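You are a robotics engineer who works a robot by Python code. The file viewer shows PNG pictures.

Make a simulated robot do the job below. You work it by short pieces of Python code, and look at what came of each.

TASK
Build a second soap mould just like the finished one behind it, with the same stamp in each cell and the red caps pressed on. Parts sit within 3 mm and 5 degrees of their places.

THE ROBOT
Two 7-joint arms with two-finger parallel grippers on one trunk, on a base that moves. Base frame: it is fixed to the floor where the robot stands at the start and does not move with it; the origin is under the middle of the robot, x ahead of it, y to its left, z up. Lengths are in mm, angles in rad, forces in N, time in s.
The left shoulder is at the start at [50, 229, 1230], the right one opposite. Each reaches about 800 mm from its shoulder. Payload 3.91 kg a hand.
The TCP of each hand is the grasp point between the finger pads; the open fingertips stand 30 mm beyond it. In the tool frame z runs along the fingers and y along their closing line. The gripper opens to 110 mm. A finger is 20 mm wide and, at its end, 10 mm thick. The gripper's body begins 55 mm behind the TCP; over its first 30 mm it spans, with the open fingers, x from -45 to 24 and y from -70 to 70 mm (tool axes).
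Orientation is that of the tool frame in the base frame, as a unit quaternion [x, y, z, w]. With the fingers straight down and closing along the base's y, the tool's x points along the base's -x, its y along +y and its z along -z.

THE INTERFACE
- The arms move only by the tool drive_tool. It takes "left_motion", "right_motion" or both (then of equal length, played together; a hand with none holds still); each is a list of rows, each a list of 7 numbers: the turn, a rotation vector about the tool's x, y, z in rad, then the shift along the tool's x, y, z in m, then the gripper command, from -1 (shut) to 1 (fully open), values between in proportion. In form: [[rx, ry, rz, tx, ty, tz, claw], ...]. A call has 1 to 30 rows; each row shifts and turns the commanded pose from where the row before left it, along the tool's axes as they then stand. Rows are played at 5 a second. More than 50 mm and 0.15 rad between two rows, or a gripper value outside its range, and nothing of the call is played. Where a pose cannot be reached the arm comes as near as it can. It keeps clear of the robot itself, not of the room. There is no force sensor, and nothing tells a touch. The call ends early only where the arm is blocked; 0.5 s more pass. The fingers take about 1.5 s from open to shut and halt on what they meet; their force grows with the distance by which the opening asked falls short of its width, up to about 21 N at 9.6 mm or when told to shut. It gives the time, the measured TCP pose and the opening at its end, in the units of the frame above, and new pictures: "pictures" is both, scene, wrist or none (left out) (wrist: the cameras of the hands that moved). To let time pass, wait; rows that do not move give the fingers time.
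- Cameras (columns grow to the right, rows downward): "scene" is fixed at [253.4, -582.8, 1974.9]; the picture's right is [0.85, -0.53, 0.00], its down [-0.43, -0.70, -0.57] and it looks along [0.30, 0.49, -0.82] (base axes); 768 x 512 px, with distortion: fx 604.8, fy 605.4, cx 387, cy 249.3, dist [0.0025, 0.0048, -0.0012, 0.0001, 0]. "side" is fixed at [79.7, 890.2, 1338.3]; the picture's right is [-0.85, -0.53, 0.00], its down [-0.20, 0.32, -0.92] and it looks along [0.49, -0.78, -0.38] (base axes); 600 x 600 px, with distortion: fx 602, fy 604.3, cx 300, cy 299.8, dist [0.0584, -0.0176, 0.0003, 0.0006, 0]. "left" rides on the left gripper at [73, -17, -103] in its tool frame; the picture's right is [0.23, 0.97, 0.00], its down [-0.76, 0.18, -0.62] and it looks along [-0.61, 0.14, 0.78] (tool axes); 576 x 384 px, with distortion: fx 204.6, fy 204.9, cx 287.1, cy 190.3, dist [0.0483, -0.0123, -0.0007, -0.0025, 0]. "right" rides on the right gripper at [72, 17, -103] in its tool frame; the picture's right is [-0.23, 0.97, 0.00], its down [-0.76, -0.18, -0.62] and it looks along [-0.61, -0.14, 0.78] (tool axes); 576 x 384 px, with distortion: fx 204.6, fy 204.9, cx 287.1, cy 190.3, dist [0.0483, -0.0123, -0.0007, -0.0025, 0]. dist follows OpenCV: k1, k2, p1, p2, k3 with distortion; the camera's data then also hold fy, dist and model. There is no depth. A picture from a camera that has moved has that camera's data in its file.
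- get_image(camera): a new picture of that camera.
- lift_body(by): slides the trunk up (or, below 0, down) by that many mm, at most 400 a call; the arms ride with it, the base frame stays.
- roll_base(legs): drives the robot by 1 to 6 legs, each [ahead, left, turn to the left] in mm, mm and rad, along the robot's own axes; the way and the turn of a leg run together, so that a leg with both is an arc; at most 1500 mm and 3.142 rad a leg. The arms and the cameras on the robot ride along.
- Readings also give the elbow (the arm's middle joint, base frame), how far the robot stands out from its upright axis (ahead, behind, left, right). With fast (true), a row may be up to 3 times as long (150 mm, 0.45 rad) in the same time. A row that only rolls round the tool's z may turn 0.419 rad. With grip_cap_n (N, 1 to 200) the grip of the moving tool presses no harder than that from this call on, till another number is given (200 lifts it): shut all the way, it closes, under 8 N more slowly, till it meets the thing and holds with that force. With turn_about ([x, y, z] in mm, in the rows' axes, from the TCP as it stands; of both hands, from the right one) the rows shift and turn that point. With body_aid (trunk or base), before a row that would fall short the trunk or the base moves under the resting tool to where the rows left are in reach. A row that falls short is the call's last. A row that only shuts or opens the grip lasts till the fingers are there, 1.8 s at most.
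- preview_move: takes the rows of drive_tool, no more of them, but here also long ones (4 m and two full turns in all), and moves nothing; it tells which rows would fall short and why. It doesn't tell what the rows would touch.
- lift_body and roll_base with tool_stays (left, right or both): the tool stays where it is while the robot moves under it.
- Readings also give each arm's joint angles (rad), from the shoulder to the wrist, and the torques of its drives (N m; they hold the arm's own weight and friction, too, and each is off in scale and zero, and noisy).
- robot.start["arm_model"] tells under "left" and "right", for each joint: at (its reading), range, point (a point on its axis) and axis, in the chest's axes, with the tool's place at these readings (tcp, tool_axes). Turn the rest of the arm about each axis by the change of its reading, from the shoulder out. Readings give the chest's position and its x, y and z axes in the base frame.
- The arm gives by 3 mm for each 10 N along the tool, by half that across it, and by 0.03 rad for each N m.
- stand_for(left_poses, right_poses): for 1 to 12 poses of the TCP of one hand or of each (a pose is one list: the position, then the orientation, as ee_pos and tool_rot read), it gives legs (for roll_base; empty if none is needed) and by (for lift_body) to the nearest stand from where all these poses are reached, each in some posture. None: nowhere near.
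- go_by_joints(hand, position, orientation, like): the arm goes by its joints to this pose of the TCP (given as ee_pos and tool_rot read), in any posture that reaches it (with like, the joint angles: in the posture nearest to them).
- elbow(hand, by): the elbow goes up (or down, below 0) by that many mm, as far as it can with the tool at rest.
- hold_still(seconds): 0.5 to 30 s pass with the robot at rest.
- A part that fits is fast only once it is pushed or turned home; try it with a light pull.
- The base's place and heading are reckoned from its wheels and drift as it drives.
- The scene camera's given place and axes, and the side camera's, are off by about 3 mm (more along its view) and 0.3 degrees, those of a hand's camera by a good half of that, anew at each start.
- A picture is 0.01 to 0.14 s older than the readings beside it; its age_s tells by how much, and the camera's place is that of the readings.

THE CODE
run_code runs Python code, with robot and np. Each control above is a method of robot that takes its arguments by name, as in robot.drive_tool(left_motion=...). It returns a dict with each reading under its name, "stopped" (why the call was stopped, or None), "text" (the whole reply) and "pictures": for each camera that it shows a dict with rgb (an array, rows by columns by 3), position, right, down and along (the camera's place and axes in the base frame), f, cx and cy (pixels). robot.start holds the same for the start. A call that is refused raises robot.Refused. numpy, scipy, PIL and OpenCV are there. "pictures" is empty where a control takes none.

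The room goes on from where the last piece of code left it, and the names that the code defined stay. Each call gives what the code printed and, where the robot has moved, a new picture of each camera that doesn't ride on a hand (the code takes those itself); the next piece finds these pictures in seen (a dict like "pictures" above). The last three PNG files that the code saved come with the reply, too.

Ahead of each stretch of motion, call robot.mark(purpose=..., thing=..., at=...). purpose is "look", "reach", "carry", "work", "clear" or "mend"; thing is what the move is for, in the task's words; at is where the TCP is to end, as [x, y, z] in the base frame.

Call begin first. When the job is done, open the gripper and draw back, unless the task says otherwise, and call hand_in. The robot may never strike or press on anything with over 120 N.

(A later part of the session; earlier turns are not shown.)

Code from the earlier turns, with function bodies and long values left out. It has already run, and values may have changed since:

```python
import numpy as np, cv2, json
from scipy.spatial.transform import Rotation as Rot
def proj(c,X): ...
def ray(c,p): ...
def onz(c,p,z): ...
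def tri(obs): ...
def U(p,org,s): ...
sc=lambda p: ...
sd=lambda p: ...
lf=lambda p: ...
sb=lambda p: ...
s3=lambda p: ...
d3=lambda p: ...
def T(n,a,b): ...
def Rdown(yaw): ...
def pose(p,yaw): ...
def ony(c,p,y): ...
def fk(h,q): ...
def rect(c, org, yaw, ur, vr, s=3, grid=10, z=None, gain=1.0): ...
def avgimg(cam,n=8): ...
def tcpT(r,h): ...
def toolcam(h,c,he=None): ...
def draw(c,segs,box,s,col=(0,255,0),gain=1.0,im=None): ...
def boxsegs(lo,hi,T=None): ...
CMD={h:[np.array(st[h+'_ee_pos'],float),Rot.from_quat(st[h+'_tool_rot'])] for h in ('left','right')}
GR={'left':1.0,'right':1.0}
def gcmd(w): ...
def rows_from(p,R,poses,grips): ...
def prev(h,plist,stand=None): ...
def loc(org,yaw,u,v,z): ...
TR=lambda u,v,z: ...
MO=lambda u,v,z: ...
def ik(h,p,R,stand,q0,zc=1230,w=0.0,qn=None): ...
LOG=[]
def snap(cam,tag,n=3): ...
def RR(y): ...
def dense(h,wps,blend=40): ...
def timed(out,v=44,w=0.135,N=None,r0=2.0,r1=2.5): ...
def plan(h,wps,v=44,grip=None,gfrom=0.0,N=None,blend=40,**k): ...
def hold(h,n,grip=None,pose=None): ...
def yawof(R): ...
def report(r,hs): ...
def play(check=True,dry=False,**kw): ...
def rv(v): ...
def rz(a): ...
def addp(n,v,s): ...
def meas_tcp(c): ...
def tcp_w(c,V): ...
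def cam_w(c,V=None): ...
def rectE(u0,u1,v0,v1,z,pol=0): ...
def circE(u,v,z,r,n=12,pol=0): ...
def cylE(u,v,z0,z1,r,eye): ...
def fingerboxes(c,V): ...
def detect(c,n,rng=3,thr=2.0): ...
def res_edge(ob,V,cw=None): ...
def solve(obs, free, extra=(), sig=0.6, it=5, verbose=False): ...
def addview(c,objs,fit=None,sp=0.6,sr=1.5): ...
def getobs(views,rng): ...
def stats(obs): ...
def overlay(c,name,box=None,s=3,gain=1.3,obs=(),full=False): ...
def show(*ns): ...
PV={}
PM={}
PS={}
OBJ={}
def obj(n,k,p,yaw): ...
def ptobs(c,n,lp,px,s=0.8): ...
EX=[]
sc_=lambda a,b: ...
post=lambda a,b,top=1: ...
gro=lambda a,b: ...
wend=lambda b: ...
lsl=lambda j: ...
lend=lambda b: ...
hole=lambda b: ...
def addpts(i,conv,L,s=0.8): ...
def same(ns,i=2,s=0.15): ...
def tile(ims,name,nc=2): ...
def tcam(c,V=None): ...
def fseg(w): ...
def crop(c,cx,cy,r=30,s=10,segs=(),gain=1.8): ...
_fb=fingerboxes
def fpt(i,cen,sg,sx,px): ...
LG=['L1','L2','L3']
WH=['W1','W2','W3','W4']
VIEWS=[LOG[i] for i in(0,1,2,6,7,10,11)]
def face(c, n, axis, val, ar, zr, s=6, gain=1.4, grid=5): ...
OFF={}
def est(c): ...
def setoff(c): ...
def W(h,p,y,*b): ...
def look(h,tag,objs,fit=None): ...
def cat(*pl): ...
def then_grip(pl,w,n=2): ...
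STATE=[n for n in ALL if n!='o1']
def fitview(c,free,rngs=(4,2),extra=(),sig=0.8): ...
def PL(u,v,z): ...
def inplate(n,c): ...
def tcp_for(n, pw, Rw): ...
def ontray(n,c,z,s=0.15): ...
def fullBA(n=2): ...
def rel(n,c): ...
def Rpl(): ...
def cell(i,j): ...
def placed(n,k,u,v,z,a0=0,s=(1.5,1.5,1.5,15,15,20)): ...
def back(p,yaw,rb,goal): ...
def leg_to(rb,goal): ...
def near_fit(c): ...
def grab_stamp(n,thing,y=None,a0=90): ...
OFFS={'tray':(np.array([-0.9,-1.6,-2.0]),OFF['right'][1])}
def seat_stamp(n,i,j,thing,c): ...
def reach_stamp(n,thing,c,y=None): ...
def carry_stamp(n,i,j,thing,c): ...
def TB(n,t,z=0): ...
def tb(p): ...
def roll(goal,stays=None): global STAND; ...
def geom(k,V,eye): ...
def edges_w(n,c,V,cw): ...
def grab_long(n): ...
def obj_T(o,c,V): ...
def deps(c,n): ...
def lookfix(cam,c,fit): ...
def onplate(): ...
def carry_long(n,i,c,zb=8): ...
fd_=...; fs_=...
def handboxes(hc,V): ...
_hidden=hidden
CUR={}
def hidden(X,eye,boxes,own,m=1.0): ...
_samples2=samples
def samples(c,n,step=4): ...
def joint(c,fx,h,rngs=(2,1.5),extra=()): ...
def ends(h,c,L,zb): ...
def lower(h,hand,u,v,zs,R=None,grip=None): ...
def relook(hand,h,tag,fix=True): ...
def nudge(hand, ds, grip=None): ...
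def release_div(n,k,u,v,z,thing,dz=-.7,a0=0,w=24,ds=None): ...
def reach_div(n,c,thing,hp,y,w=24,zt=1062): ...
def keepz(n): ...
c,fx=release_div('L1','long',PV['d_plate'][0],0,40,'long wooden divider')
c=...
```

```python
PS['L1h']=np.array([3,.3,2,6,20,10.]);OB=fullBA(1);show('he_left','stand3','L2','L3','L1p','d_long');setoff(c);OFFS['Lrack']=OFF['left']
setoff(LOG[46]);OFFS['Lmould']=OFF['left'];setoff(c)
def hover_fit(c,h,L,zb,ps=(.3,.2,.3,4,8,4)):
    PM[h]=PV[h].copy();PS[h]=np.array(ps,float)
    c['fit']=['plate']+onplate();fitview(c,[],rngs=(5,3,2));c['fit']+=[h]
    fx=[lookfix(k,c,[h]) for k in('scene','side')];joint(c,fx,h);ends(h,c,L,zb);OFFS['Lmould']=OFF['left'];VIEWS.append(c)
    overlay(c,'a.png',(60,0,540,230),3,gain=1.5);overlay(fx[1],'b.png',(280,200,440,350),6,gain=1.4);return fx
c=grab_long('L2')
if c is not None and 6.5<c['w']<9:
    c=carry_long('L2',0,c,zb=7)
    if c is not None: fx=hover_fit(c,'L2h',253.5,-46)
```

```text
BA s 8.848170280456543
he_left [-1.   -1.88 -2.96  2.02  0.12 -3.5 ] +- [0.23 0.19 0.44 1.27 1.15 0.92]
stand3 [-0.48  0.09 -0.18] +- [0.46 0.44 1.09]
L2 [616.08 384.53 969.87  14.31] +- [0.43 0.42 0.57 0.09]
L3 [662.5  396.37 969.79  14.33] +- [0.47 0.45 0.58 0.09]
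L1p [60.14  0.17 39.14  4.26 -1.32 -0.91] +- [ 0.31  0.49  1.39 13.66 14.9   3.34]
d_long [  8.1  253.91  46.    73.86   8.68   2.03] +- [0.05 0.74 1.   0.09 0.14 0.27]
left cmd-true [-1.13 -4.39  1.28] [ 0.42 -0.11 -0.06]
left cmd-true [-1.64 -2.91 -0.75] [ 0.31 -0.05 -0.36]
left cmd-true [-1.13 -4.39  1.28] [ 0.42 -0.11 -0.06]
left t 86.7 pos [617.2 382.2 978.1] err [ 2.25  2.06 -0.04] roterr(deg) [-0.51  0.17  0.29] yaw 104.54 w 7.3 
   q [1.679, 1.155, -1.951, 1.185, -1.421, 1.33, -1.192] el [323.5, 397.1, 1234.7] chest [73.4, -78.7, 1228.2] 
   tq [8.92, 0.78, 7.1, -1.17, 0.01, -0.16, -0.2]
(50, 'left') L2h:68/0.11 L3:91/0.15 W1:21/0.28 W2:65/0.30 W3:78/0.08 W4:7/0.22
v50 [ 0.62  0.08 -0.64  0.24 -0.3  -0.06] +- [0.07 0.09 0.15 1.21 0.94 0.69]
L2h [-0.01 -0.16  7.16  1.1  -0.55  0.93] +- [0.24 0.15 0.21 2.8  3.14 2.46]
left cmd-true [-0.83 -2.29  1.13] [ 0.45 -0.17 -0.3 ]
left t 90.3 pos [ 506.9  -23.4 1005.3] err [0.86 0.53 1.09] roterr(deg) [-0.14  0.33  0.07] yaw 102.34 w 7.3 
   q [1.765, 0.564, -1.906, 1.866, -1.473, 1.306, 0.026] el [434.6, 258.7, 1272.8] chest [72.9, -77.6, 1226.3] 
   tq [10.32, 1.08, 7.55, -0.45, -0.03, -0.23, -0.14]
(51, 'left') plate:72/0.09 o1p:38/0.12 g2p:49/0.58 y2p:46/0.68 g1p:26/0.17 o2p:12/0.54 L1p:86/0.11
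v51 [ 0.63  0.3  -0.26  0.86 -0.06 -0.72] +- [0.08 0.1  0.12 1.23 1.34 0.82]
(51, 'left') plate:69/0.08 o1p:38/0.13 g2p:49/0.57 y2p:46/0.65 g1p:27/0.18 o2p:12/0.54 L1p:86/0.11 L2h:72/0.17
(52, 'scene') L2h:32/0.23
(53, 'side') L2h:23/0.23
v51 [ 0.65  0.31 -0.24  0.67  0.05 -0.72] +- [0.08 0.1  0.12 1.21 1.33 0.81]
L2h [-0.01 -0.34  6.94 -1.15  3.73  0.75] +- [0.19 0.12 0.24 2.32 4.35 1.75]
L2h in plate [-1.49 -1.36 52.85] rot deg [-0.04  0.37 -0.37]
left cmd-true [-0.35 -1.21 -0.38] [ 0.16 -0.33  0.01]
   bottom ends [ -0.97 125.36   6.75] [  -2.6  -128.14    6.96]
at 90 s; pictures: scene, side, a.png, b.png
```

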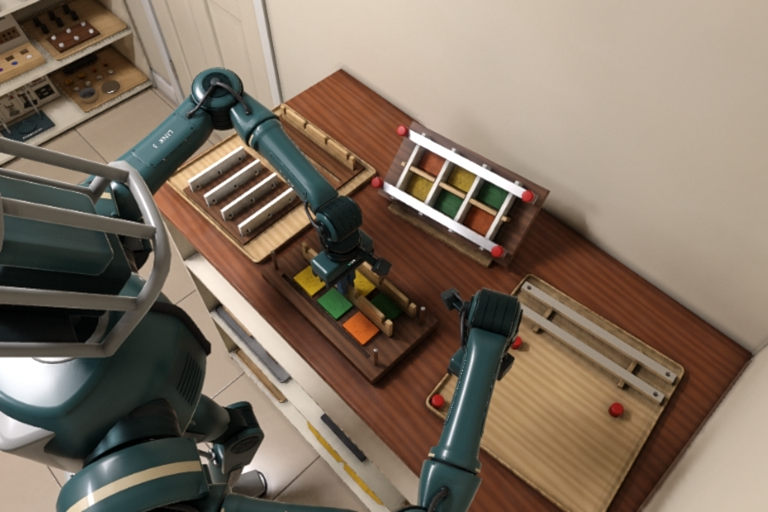

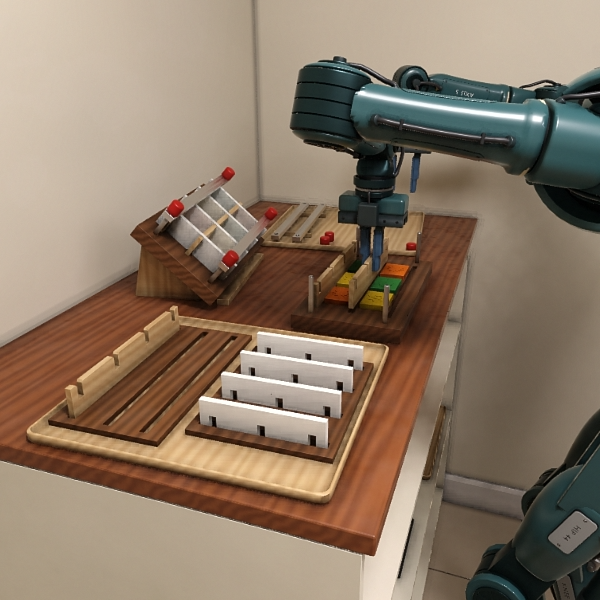

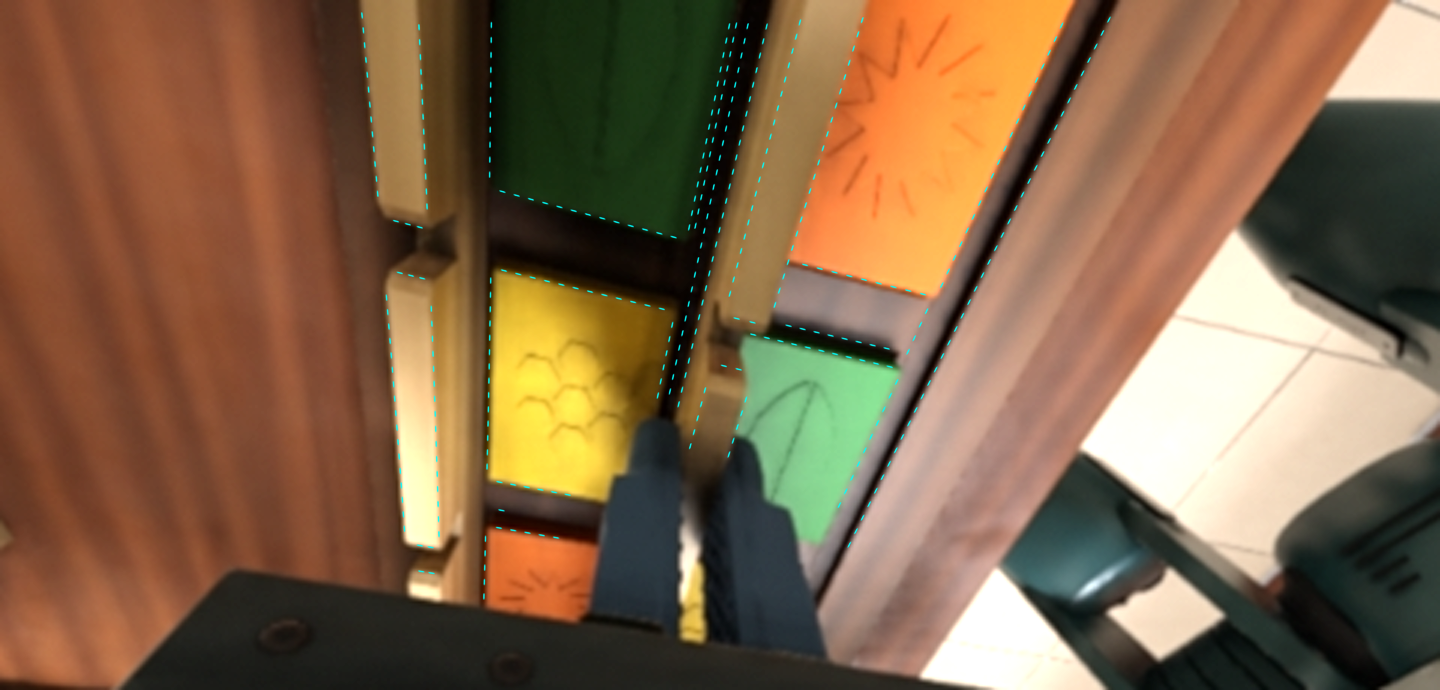

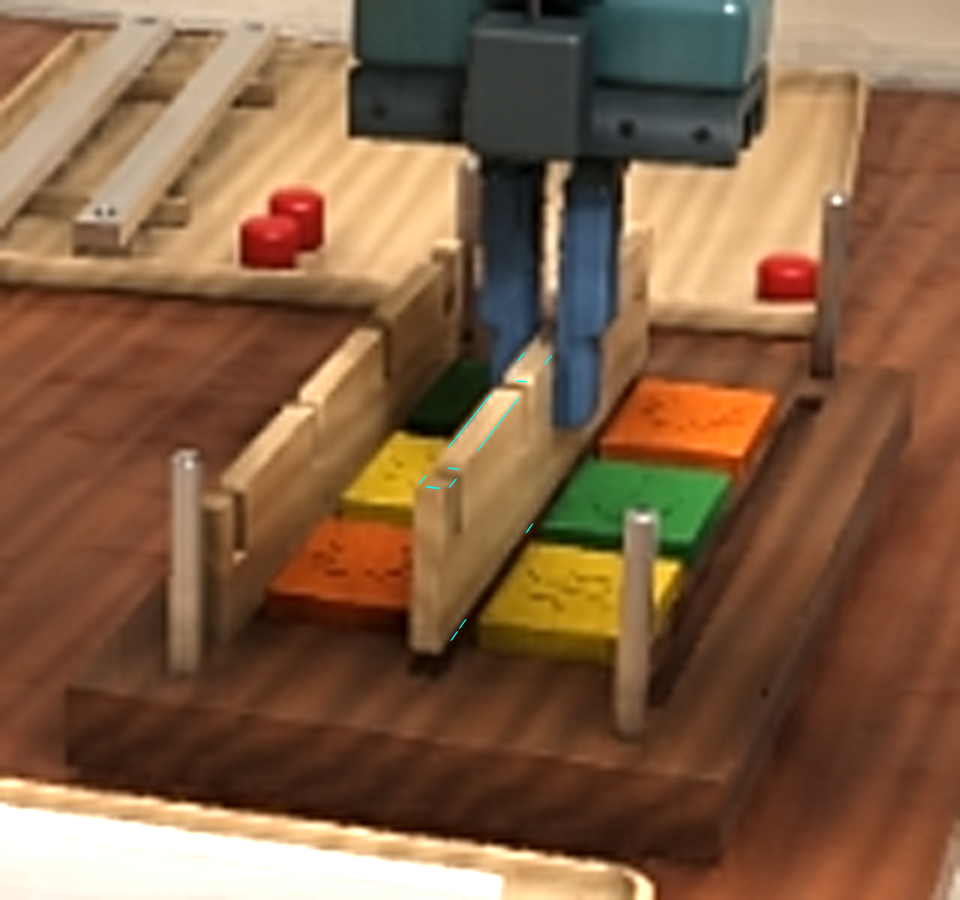

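```python
def seatprior(n,z,sz=.15): PM[n][2]=z;PS[n]=np.array([.7,.7,sz,.7,15,3])
seatprior('L1p',40)
for f in fx: f['fit']=['L2h','L1p']
vs=[c]+fx+[LOG[46],LOG[47],LOG[48]]
for rg in(2,1.5):
    ob=getobs(vs,rg);solve(ob,['v51','v46','L2h','L1p'],it=2,sig=.8)
stats(ob);show('v51','L2h','L1p');rel('L2h',c);ends('L2h',c,253.5,-46);setoff(c)
overlay(c,'a.png',(140,0,440,230),4.5,gain=1.8)
```

```text
(51, 'left') plate:71/0.11 o1p:38/0.15 g2p:48/0.28 y2p:46/0.27 g1p:27/0.24 o2p:12/0.39 L1p:86/0.13 L2h:71/0.16
(52, 'scene') L2h:36/0.12 L1p:21/0.11
(53, 'side') L2h:23/0.08 L1p:34/0.05
(46, 'left') plate:196/0.13 o1p:87/0.06 g2p:42/0.11 y2p:26/0.10 g1p:58/0.07 y1p:3/0.12 L1p:79/0.17
(47, 'scene') L1p:37/0.10
(48, 'side') L1p:23/0.05
v51 [ 0.98  0.26  0.35 -0.38  0.06 -0.29] +- [0.1  0.1  0.14 1.24 1.34 0.84]
L2h [-0.06 -0.26  7.21 -0.59  3.21  0.51] +- [0.19 0.12 0.24 2.32 4.34 1.75]
L1p [60.37 -0.18 39.98  0.03  0.21 -0.61] +- [ 0.09  0.14  0.12  0.68 13.4   1.14]
L2h in plate [-1.26 -1.43 53.17] rot deg [-0.07  0.35 -0.33]
   bottom ends [ -0.81 125.26   7.  ] [  -2.27 -128.24    7.33]
left cmd-true [-0.68 -1.17 -0.96] [ 0.22 -0.33 -0.01]
at 90 s; pictures: a.png
```

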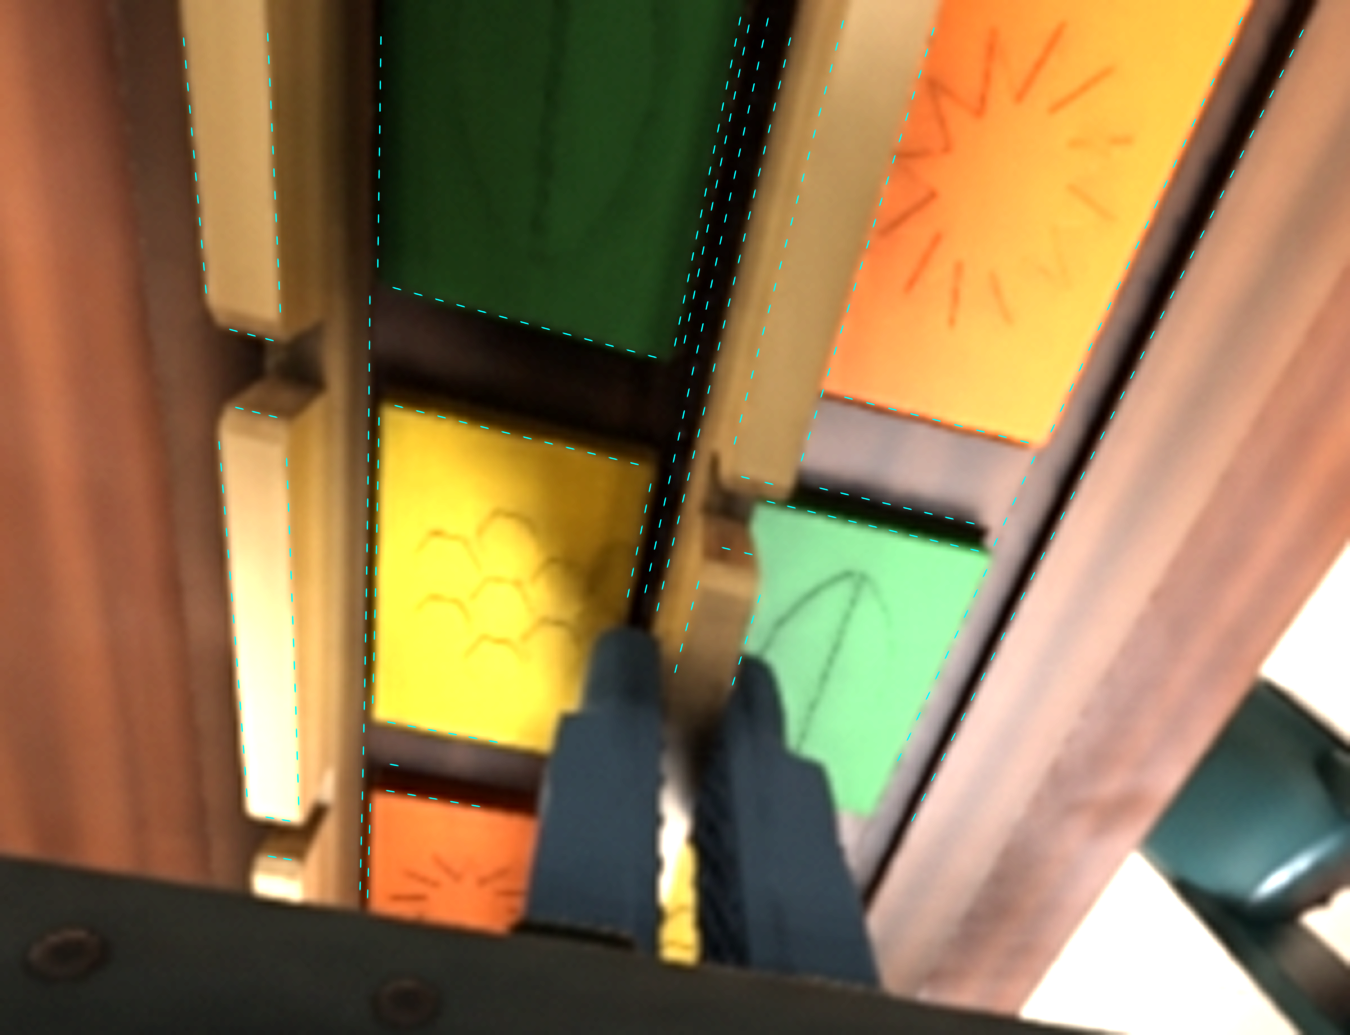

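```python
def held_from(h,n,c):
    p,R=tcp_w(c,PV);po,Ro=obj_T(OBJ[n],c,PV);v=R.T@(po-p);PV[h][:3]=v;PM[h][:3]=v;print('held from rack',v)
def sameV(h,c,n,s=.3):
    def f(V):
        p,R=obj_T(OBJ[h],c,V);po,Ro=obj_T(OBJ[n],c,V);return np.array([(p-po)@Ro[:,1]/s])
    return f,deps(c,h)|{n}
k=PV['L2h'].copy();held_from('L2h','L2',LOG[50]);PV['L2h'][1:]=k[1:];PM['L2h'][1:]=k[1:];EX.append(sameV('L2h',LOG[50],'L2'))
vs=[c]+fx+[LOG[50]];OBJ['L2h']['bot']=False
for rg in(1.5,1.5):
    ob=getobs(vs,rg);solve(ob,['v51','v50','L2h'],EX[-2:],it=2,sig=.8)
stats(ob);show('v51','L2h');rel('L2h',c);ends('L2h',c,253.5,-46);setoff(c);PM['L2h']=PV['L2h'].copy()
overlay(c,'a.png',(240,70,360,160),10,gain=1.8);overlay(LOG[50],'b.png',(240,70,360,160),10,gain=1.8);overlay(fx[0],'c.png',(320,270,430,350),10,gain=1.5)
```

```text
held from rack [-1.97 -0.82  7.14]
(51, 'left') plate:73/0.10 o1p:38/0.12 g2p:46/0.25 y2p:47/0.28 g1p:25/0.22 o2p:12/0.36 L1p:86/0.14 L2h:42/0.40
(52, 'scene') L2h:27/0.11 L1p:21/0.09
(53, 'side') L2h:20/0.06 L1p:34/0.05
(50, 'left') L2h:71/0.13 L3:90/0.15 W1:20/0.29 W2:65/0.29 W3:78/0.08 W4:7/0.20
v51 [ 0.99  0.26  0.34 -0.44  0.03 -0.28] +- [0.08 0.1  0.12 1.19 1.32 0.78]
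L2h [-1.93 -0.21  7.2   0.57  1.24  1.01] +- [0.12 0.1  0.16 2.47 2.52 1.56]
L2h in plate [-1.29  0.44 53.17] rot deg [ 0.04  0.29 -0.36]
   bottom ends [ -0.73 127.21   7.24] [  -2.32 -126.28    7.09]
left cmd-true [-0.69 -1.17 -0.96] [ 0.23 -0.33 -0.01]
at 90 s; pictures: a.png, b.png, c.png
```

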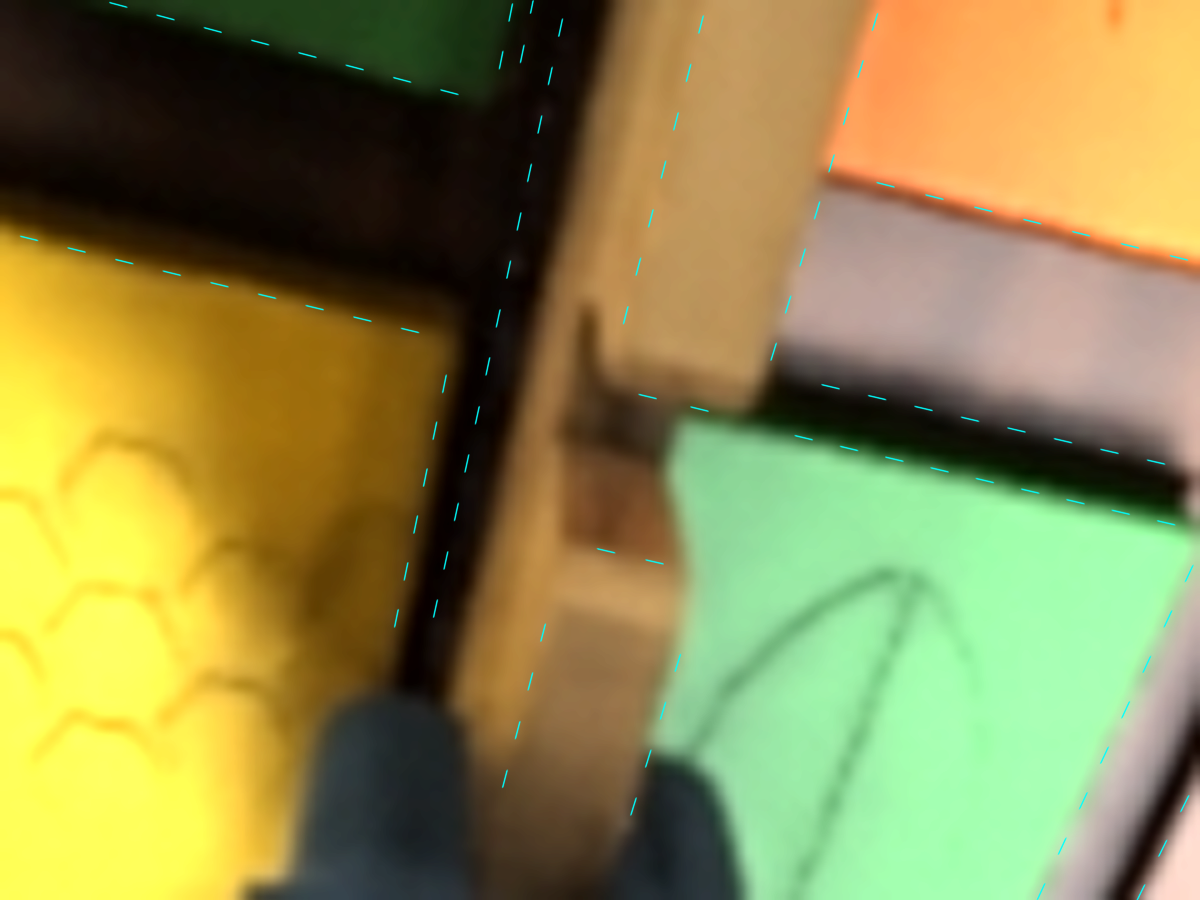

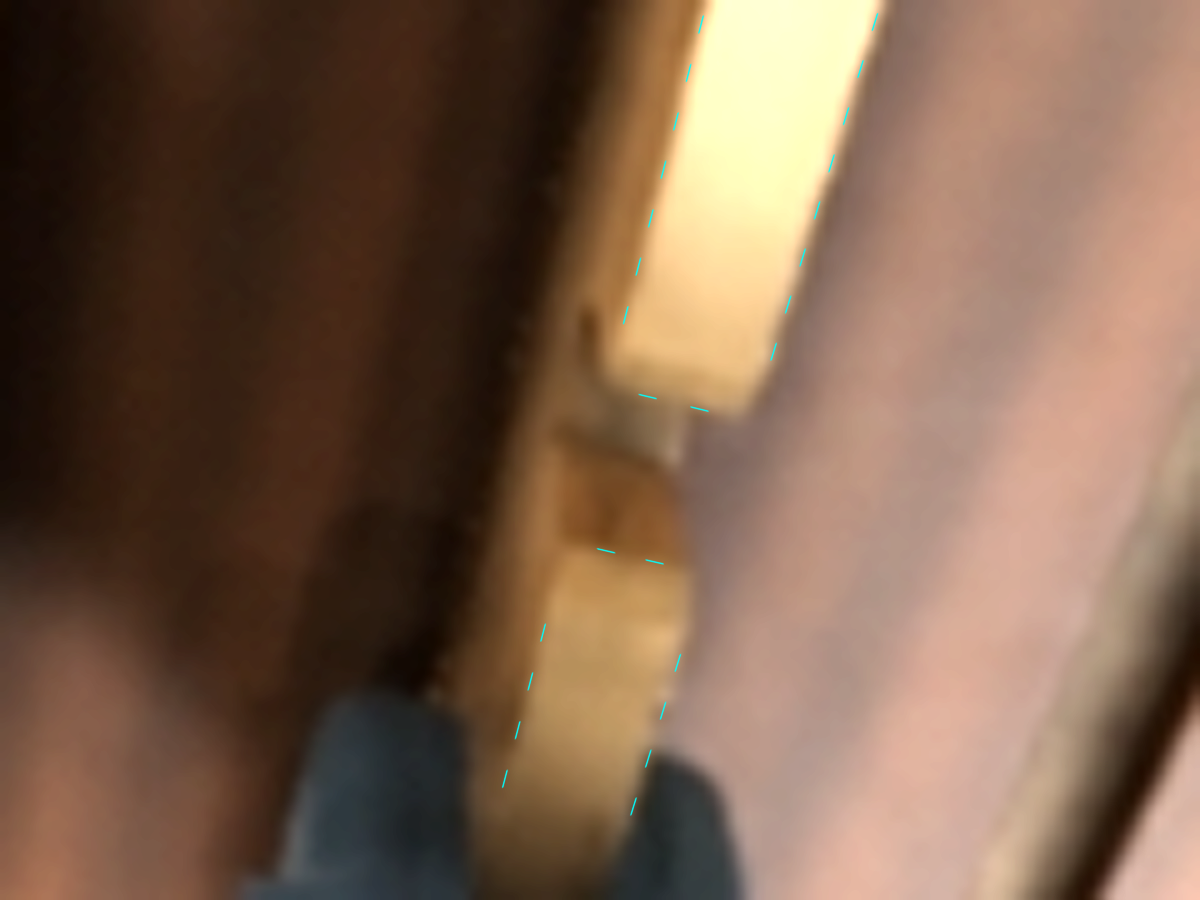

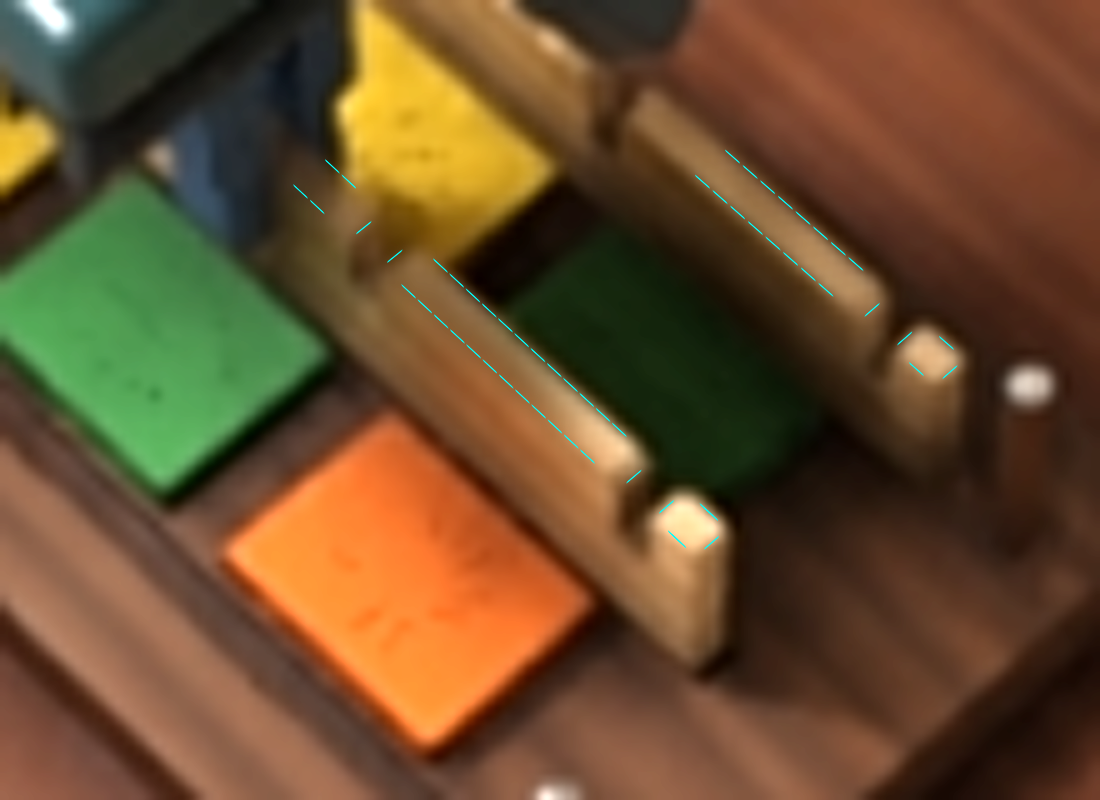

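```python
def low_look(h,u,v,z,L,zb,R=None,hand='left'):
    z0=inplate(h,LOG[[i for i,x in enumerate(LOG) if x['cam']==hand][-1]])[0][2]
    r=lower(h,hand,u,v,[(z0+z)/2,z],R)
    c,fx=relook(hand,h,'low '+h);E=ends(h,c,L,zb);return c,fx,E
c,fx,E=low_look('L2h',0,0,48.3,253.5,-46)
overlay(c,'a.png',(140,0,440,230),4.5,gain=1.8)
```

```text
left t 91.0 pos [ 508.9  -21.8 1000.5] err [1.53 2.28 1.15] roterr(deg) [-0.45  0.26  0.28] yaw 102.91 w 7.3 
   q [1.754, 0.565, -1.911, 1.864, -1.489, 1.292, 0.035] el [435.4, 260.9, 1267.4] chest [72.9, -77.9, 1226.3] 
   tq [10.37, 1.21, 7.7, -1.03, -0.05, -0.15, -0.16]
(54, 'left') L2h:49/0.35 plate:101/0.14 o1p:41/0.12 g2p:52/0.67 y2p:47/0.26 g1p:29/0.25 o2p:11/0.32 L1p:88/0.14
v54 [ 0.15 -0.73  0.63 -0.13 -0.02 -1.57] +- [0.08 0.09 0.12 1.2  1.32 0.77]
(54, 'left') L2h:47/0.26 plate:74/0.09 o1p:41/0.12 g2p:52/0.52 y2p:46/0.32 g1p:28/0.21 o2p:11/0.36 L1p:87/0.12
(55, 'scene') L2h:32/0.11
(56, 'side') L2h:19/0.04
v54 [ 0.14 -0.72  0.6  -0.53  0.17 -1.01] +- [0.08 0.09 0.12 1.18 1.31 0.77]
L2h [-1.95 -0.26  7.31  0.54  3.47 -0.35] +- [0.17 0.13 0.24 4.   4.26 1.85]
L2h in plate [ 0.69  0.34 47.82] rot deg [-0.41  0.01  0.25]
left cmd-true [-1.24 -1.65 -0.59] [ 0.51 -0.27 -0.18]
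   bottom ends [  0.13 126.76   0.91] [   1.23 -126.74    2.73]
at 91 s; pictures: scene, side, a.png
```

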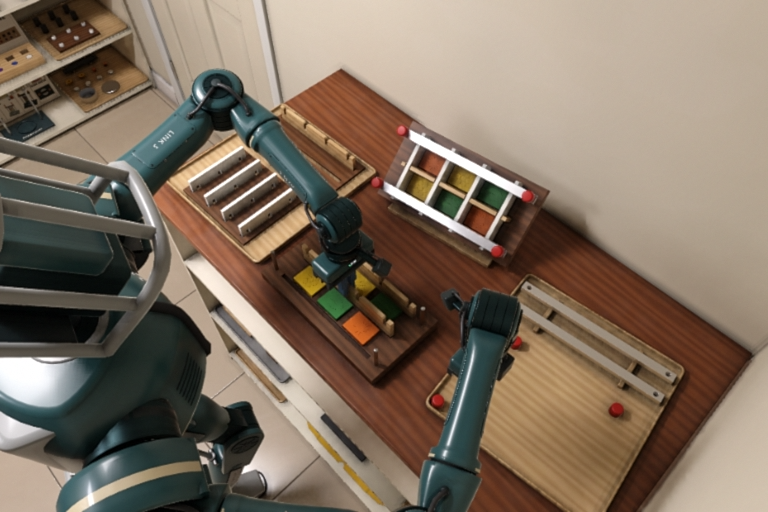

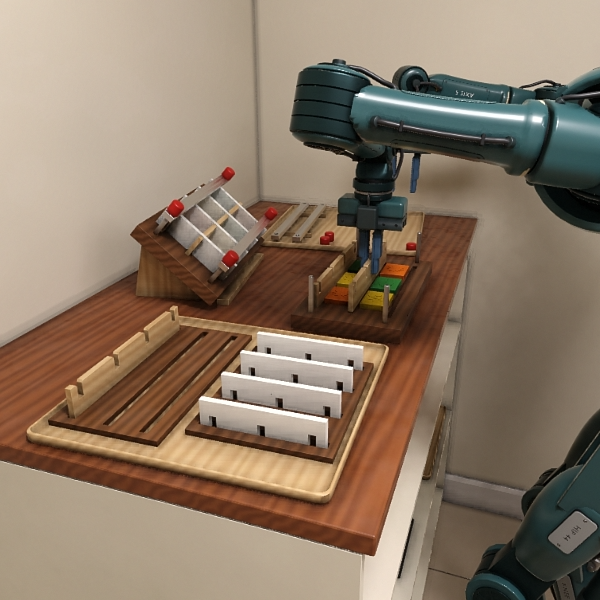

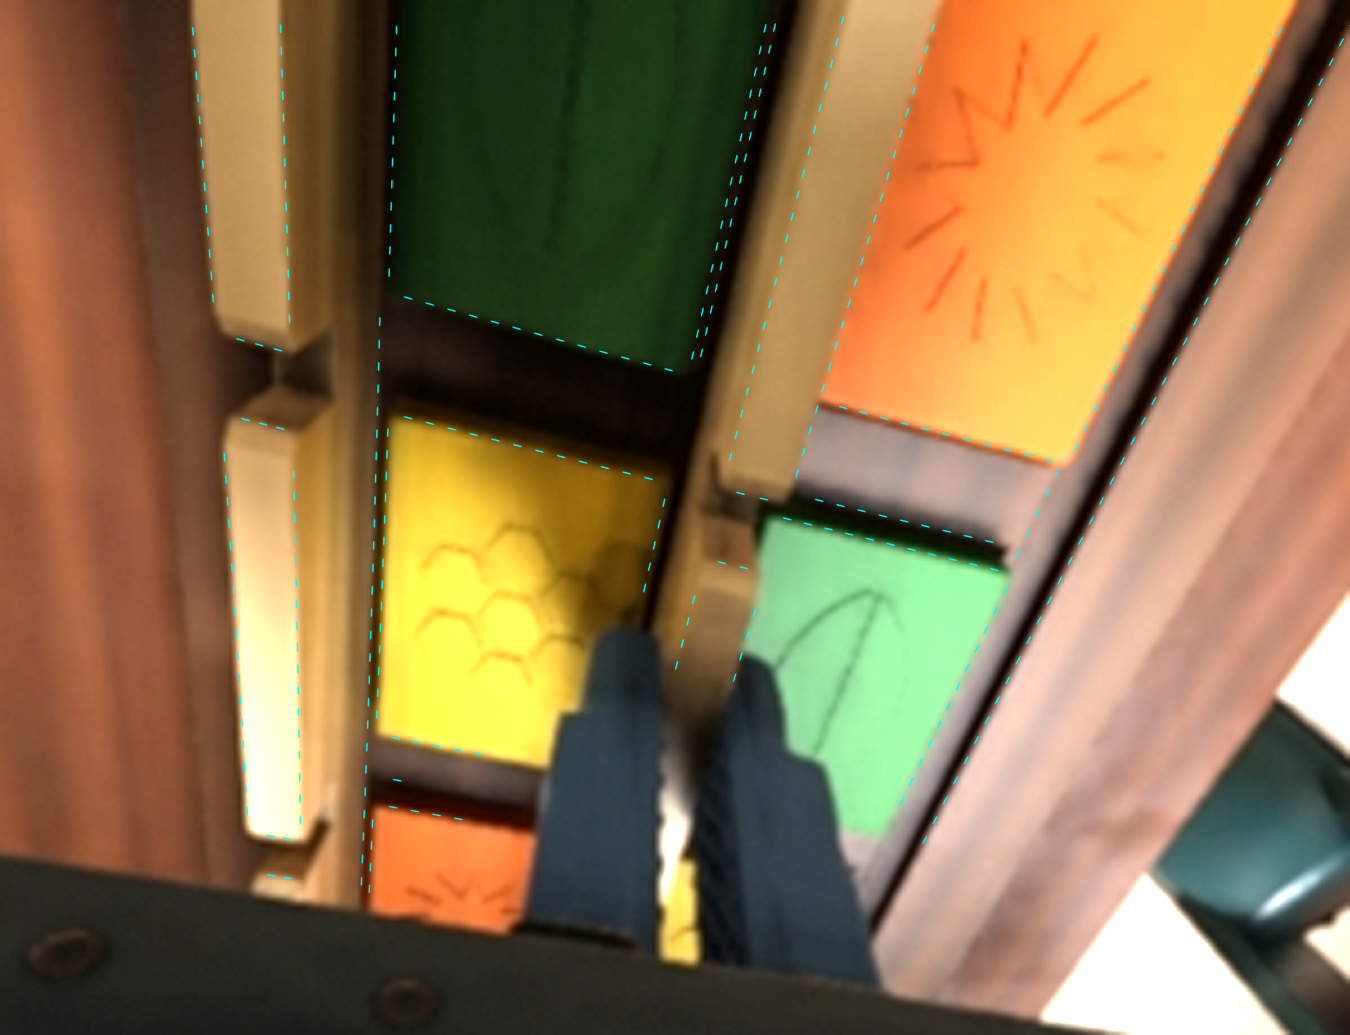

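```python
def nudge(hand,ds,grip=None,rot=(0,0,0)):
    p,R=CMD[hand];R2=Rot.from_rotvec(Rpl()@np.radians(rot))*R;ps=[(p+Rpl()@np.array(d,float),R2) for d in ds];pl=(ps,[GR[hand]]*len(ps))
    return play(**{hand:then_grip(pl,grip,1) if grip else pl})
r=nudge('left',[(-.6,-.2,-.7),(-.6,-.2,-2.5),(-.6,-.2,-5),(-.6,-.2,-7.5)],rot=(.2,0,-.15))
c,fx=relook('left','L2h','in L2');ends('L2h',c,253.5,-46)
overlay(c,'a.png',(140,0,440,230),4,gain=1.8);overlay(fx[1],'b.png',(280,200,440,350),6,gain=1.5)
```

```text
left t 92.1 pos [509.3 -22.4 994.2] err [2.47 2.01 2.35] roterr(deg) [-0.2   0.59  0.12] yaw 102.59 w 7.3 
   q [1.744, 0.557, -1.918, 1.855, -1.494, 1.292, 0.033] el [433.3, 254.9, 1267.4] chest [72.9, -78.1, 1226.3] 
   tq [10.24, 2.11, 7.09, -0.65, -0.25, 0.03, -0.13]
(57, 'left') L2h:59/0.17 plate:106/0.17 o1p:42/0.08 g2p:53/0.56 y2p:48/0.17 g1p:30/0.37 o2p:8/0.29 L1p:89/0.16
v57 [-0.09 -0.72  0.6   0.11 -0.28 -0.15] +- [0.07 0.09 0.11 1.19 1.31 0.76]
(57, 'left') L2h:55/0.14 plate:80/0.11 o1p:42/0.11 g2p:51/0.59 y2p:47/0.21 g1p:28/0.36 o2p:8/0.30 L1p:88/0.15
(58, 'scene') L2h:37/0.08
(59, 'side') L2h:20/0.05
v57 [-0.12 -0.71  0.58 -0.19 -0.17  0.21] +- [0.07 0.09 0.11 1.17 1.31 0.76]
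L2h [-1.95 -0.21  7.29  0.58  3.49 -0.74] +- [0.16 0.12 0.23 3.99 3.8  1.76]
L2h in plate [ 0.52  0.25 41.78] rot deg [0.1  0.18 0.06]
left cmd-true [-1.72 -1.81 -2.02] [ 0.24 -0.51 -0.12]
   bottom ends [  0.24 127.08  -4.  ] [   0.52 -126.42   -4.44]
at 92 s; pictures: scene, side, a.png, b.png
```

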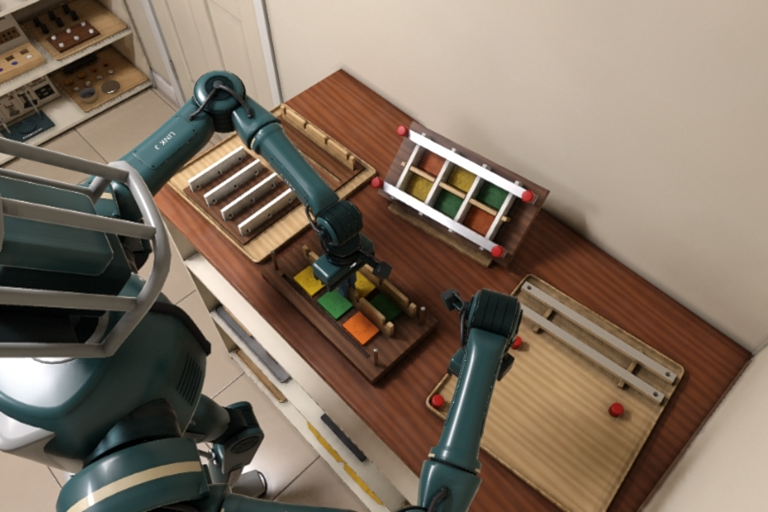

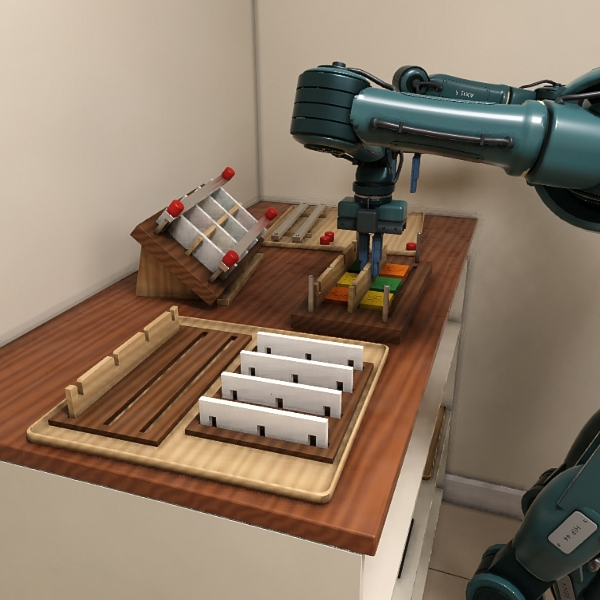

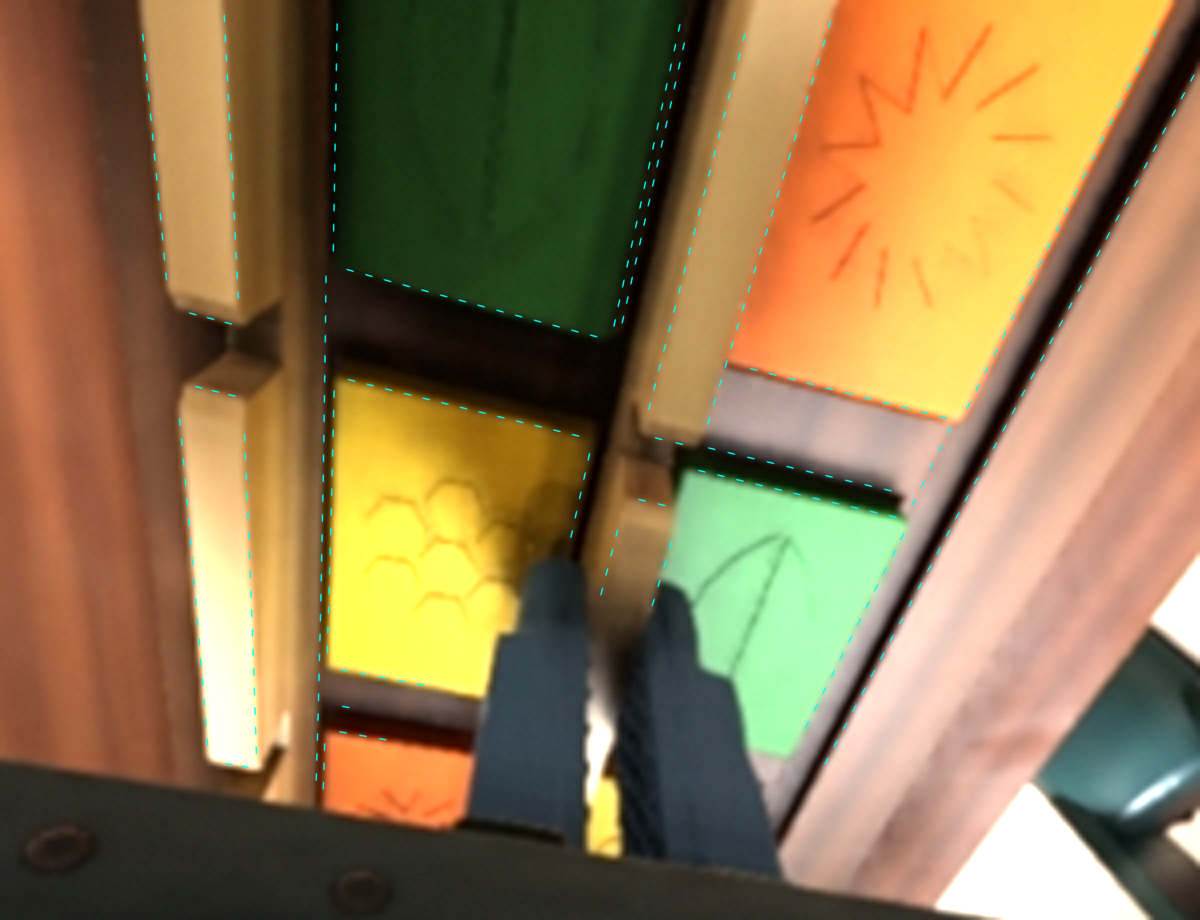

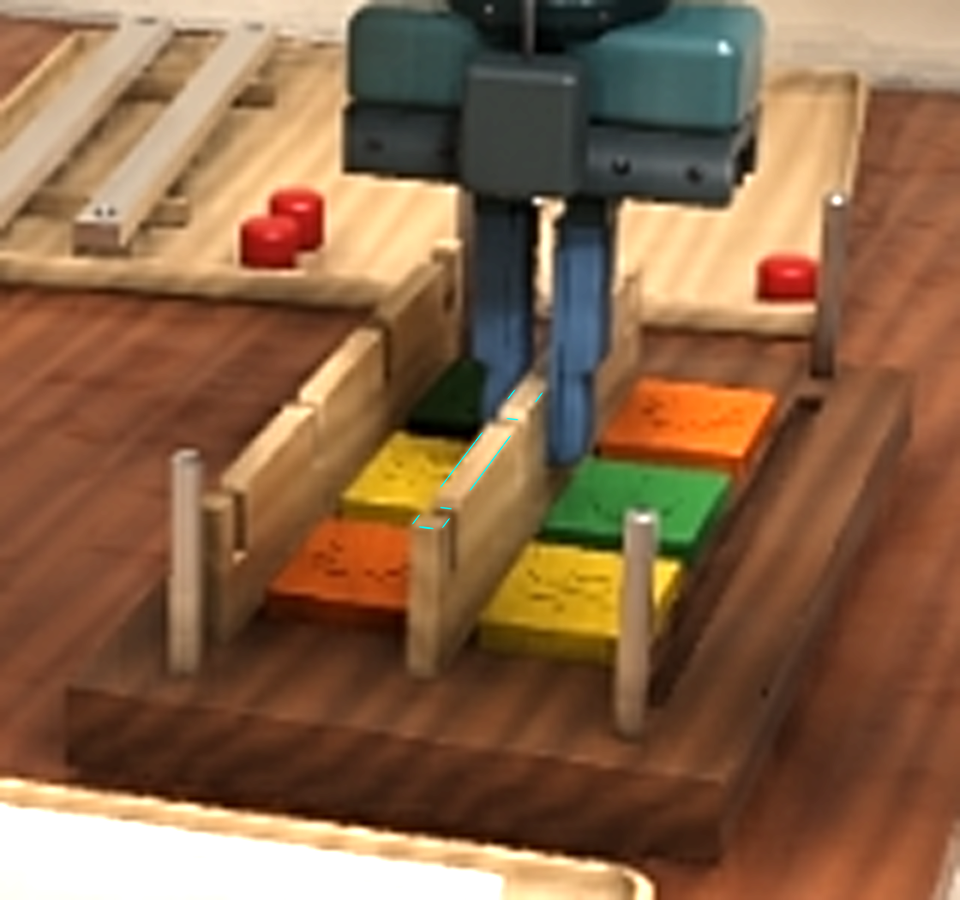

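```python
OFFS['Lmould']=OFF['left']
c,fx=release_div('L2','long',0,0,40,'long wooden divider',dz=-1.8)
if abs(PV['L2p'][2]-40)<1.0:
    seatprior('L2p',40)
    g=PV['L3'];c=reach_div('L3',c,'long wooden divider',np.array([g[0],g[1],1020]),g[3]+90)
```

```text
left t 92.9 pos [508.5 -21.5 990.8] err [1.67 2.91 0.75] roterr(deg) [-0.2   0.59  0.12] yaw 102.59 w 23.4 
   q [1.74, 0.559, -1.922, 1.855, -1.501, 1.288, 0.033] el [437.0, 254.2, 1265.0] chest [72.9, -77.9, 1226.3] 
   tq [10.35, 1.15, 7.35, -0.76, 0.04, -0.19, -0.13]
(60, 'left') plate:90/0.13 o1p:43/0.09 g2p:53/0.45 y2p:47/0.85 g1p:26/0.26 L1p:73/0.79
v60 [ 0.75 -0.29  0.32  0.76  1.    0.65] +- [0.08 0.09 0.14 1.28 1.33 0.88]
(60, 'left') plate:73/0.11 o1p:43/0.11 g2p:53/0.66 y2p:46/0.32 g1p:26/0.32 L1p:90/0.13 L2p:83/0.14
(61, 'scene') L2p:41/0.06
(62, 'side') L2p:27/0.04
L2p [ 0.28  0.43 40.19 -2.36 -1.08  1.06] +- [ 0.11  0.22  0.31  3.95 14.56  1.64]
left cmd-true [-1.7  -2.5  -1.33] [ 0.2  -0.44 -0.13]
left t 96.1 pos [ 662.8  396.6 1020.3] err [ 1.43  4.62 -0.98] roterr(deg) [-0.21  0.38  0.27] yaw 104.54 w 23.4 
   q [1.681, 0.983, -1.888, 0.848, -1.377, 1.447, -1.354] el [367.0, 362.6, 1244.6] chest [71.7, -79.3, 1229.8] 
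   tq [10.04, 0.67, 6.16, -1.07, -0.09, -0.23, -0.11]
(63, 'left') L3:79/0.05 W1:20/0.10 W2:54/0.15 W3:64/0.07 W4:23/0.12 fing:26/0.22
v63 [-0.15 -0.6   0.2  -0.74 -0.39  0.  ] +- [0.25 0.2  0.29 1.33 1.14 0.97]
L3 [662.39 396.55 969.79  14.33] +- [0.25 0.26 0.1  0.09]
left cmd-true [-0.31 -3.88  0.63] [ 0.27 -0.34 -0.25]
at 96 s; pictures: scene, side, a.png
```

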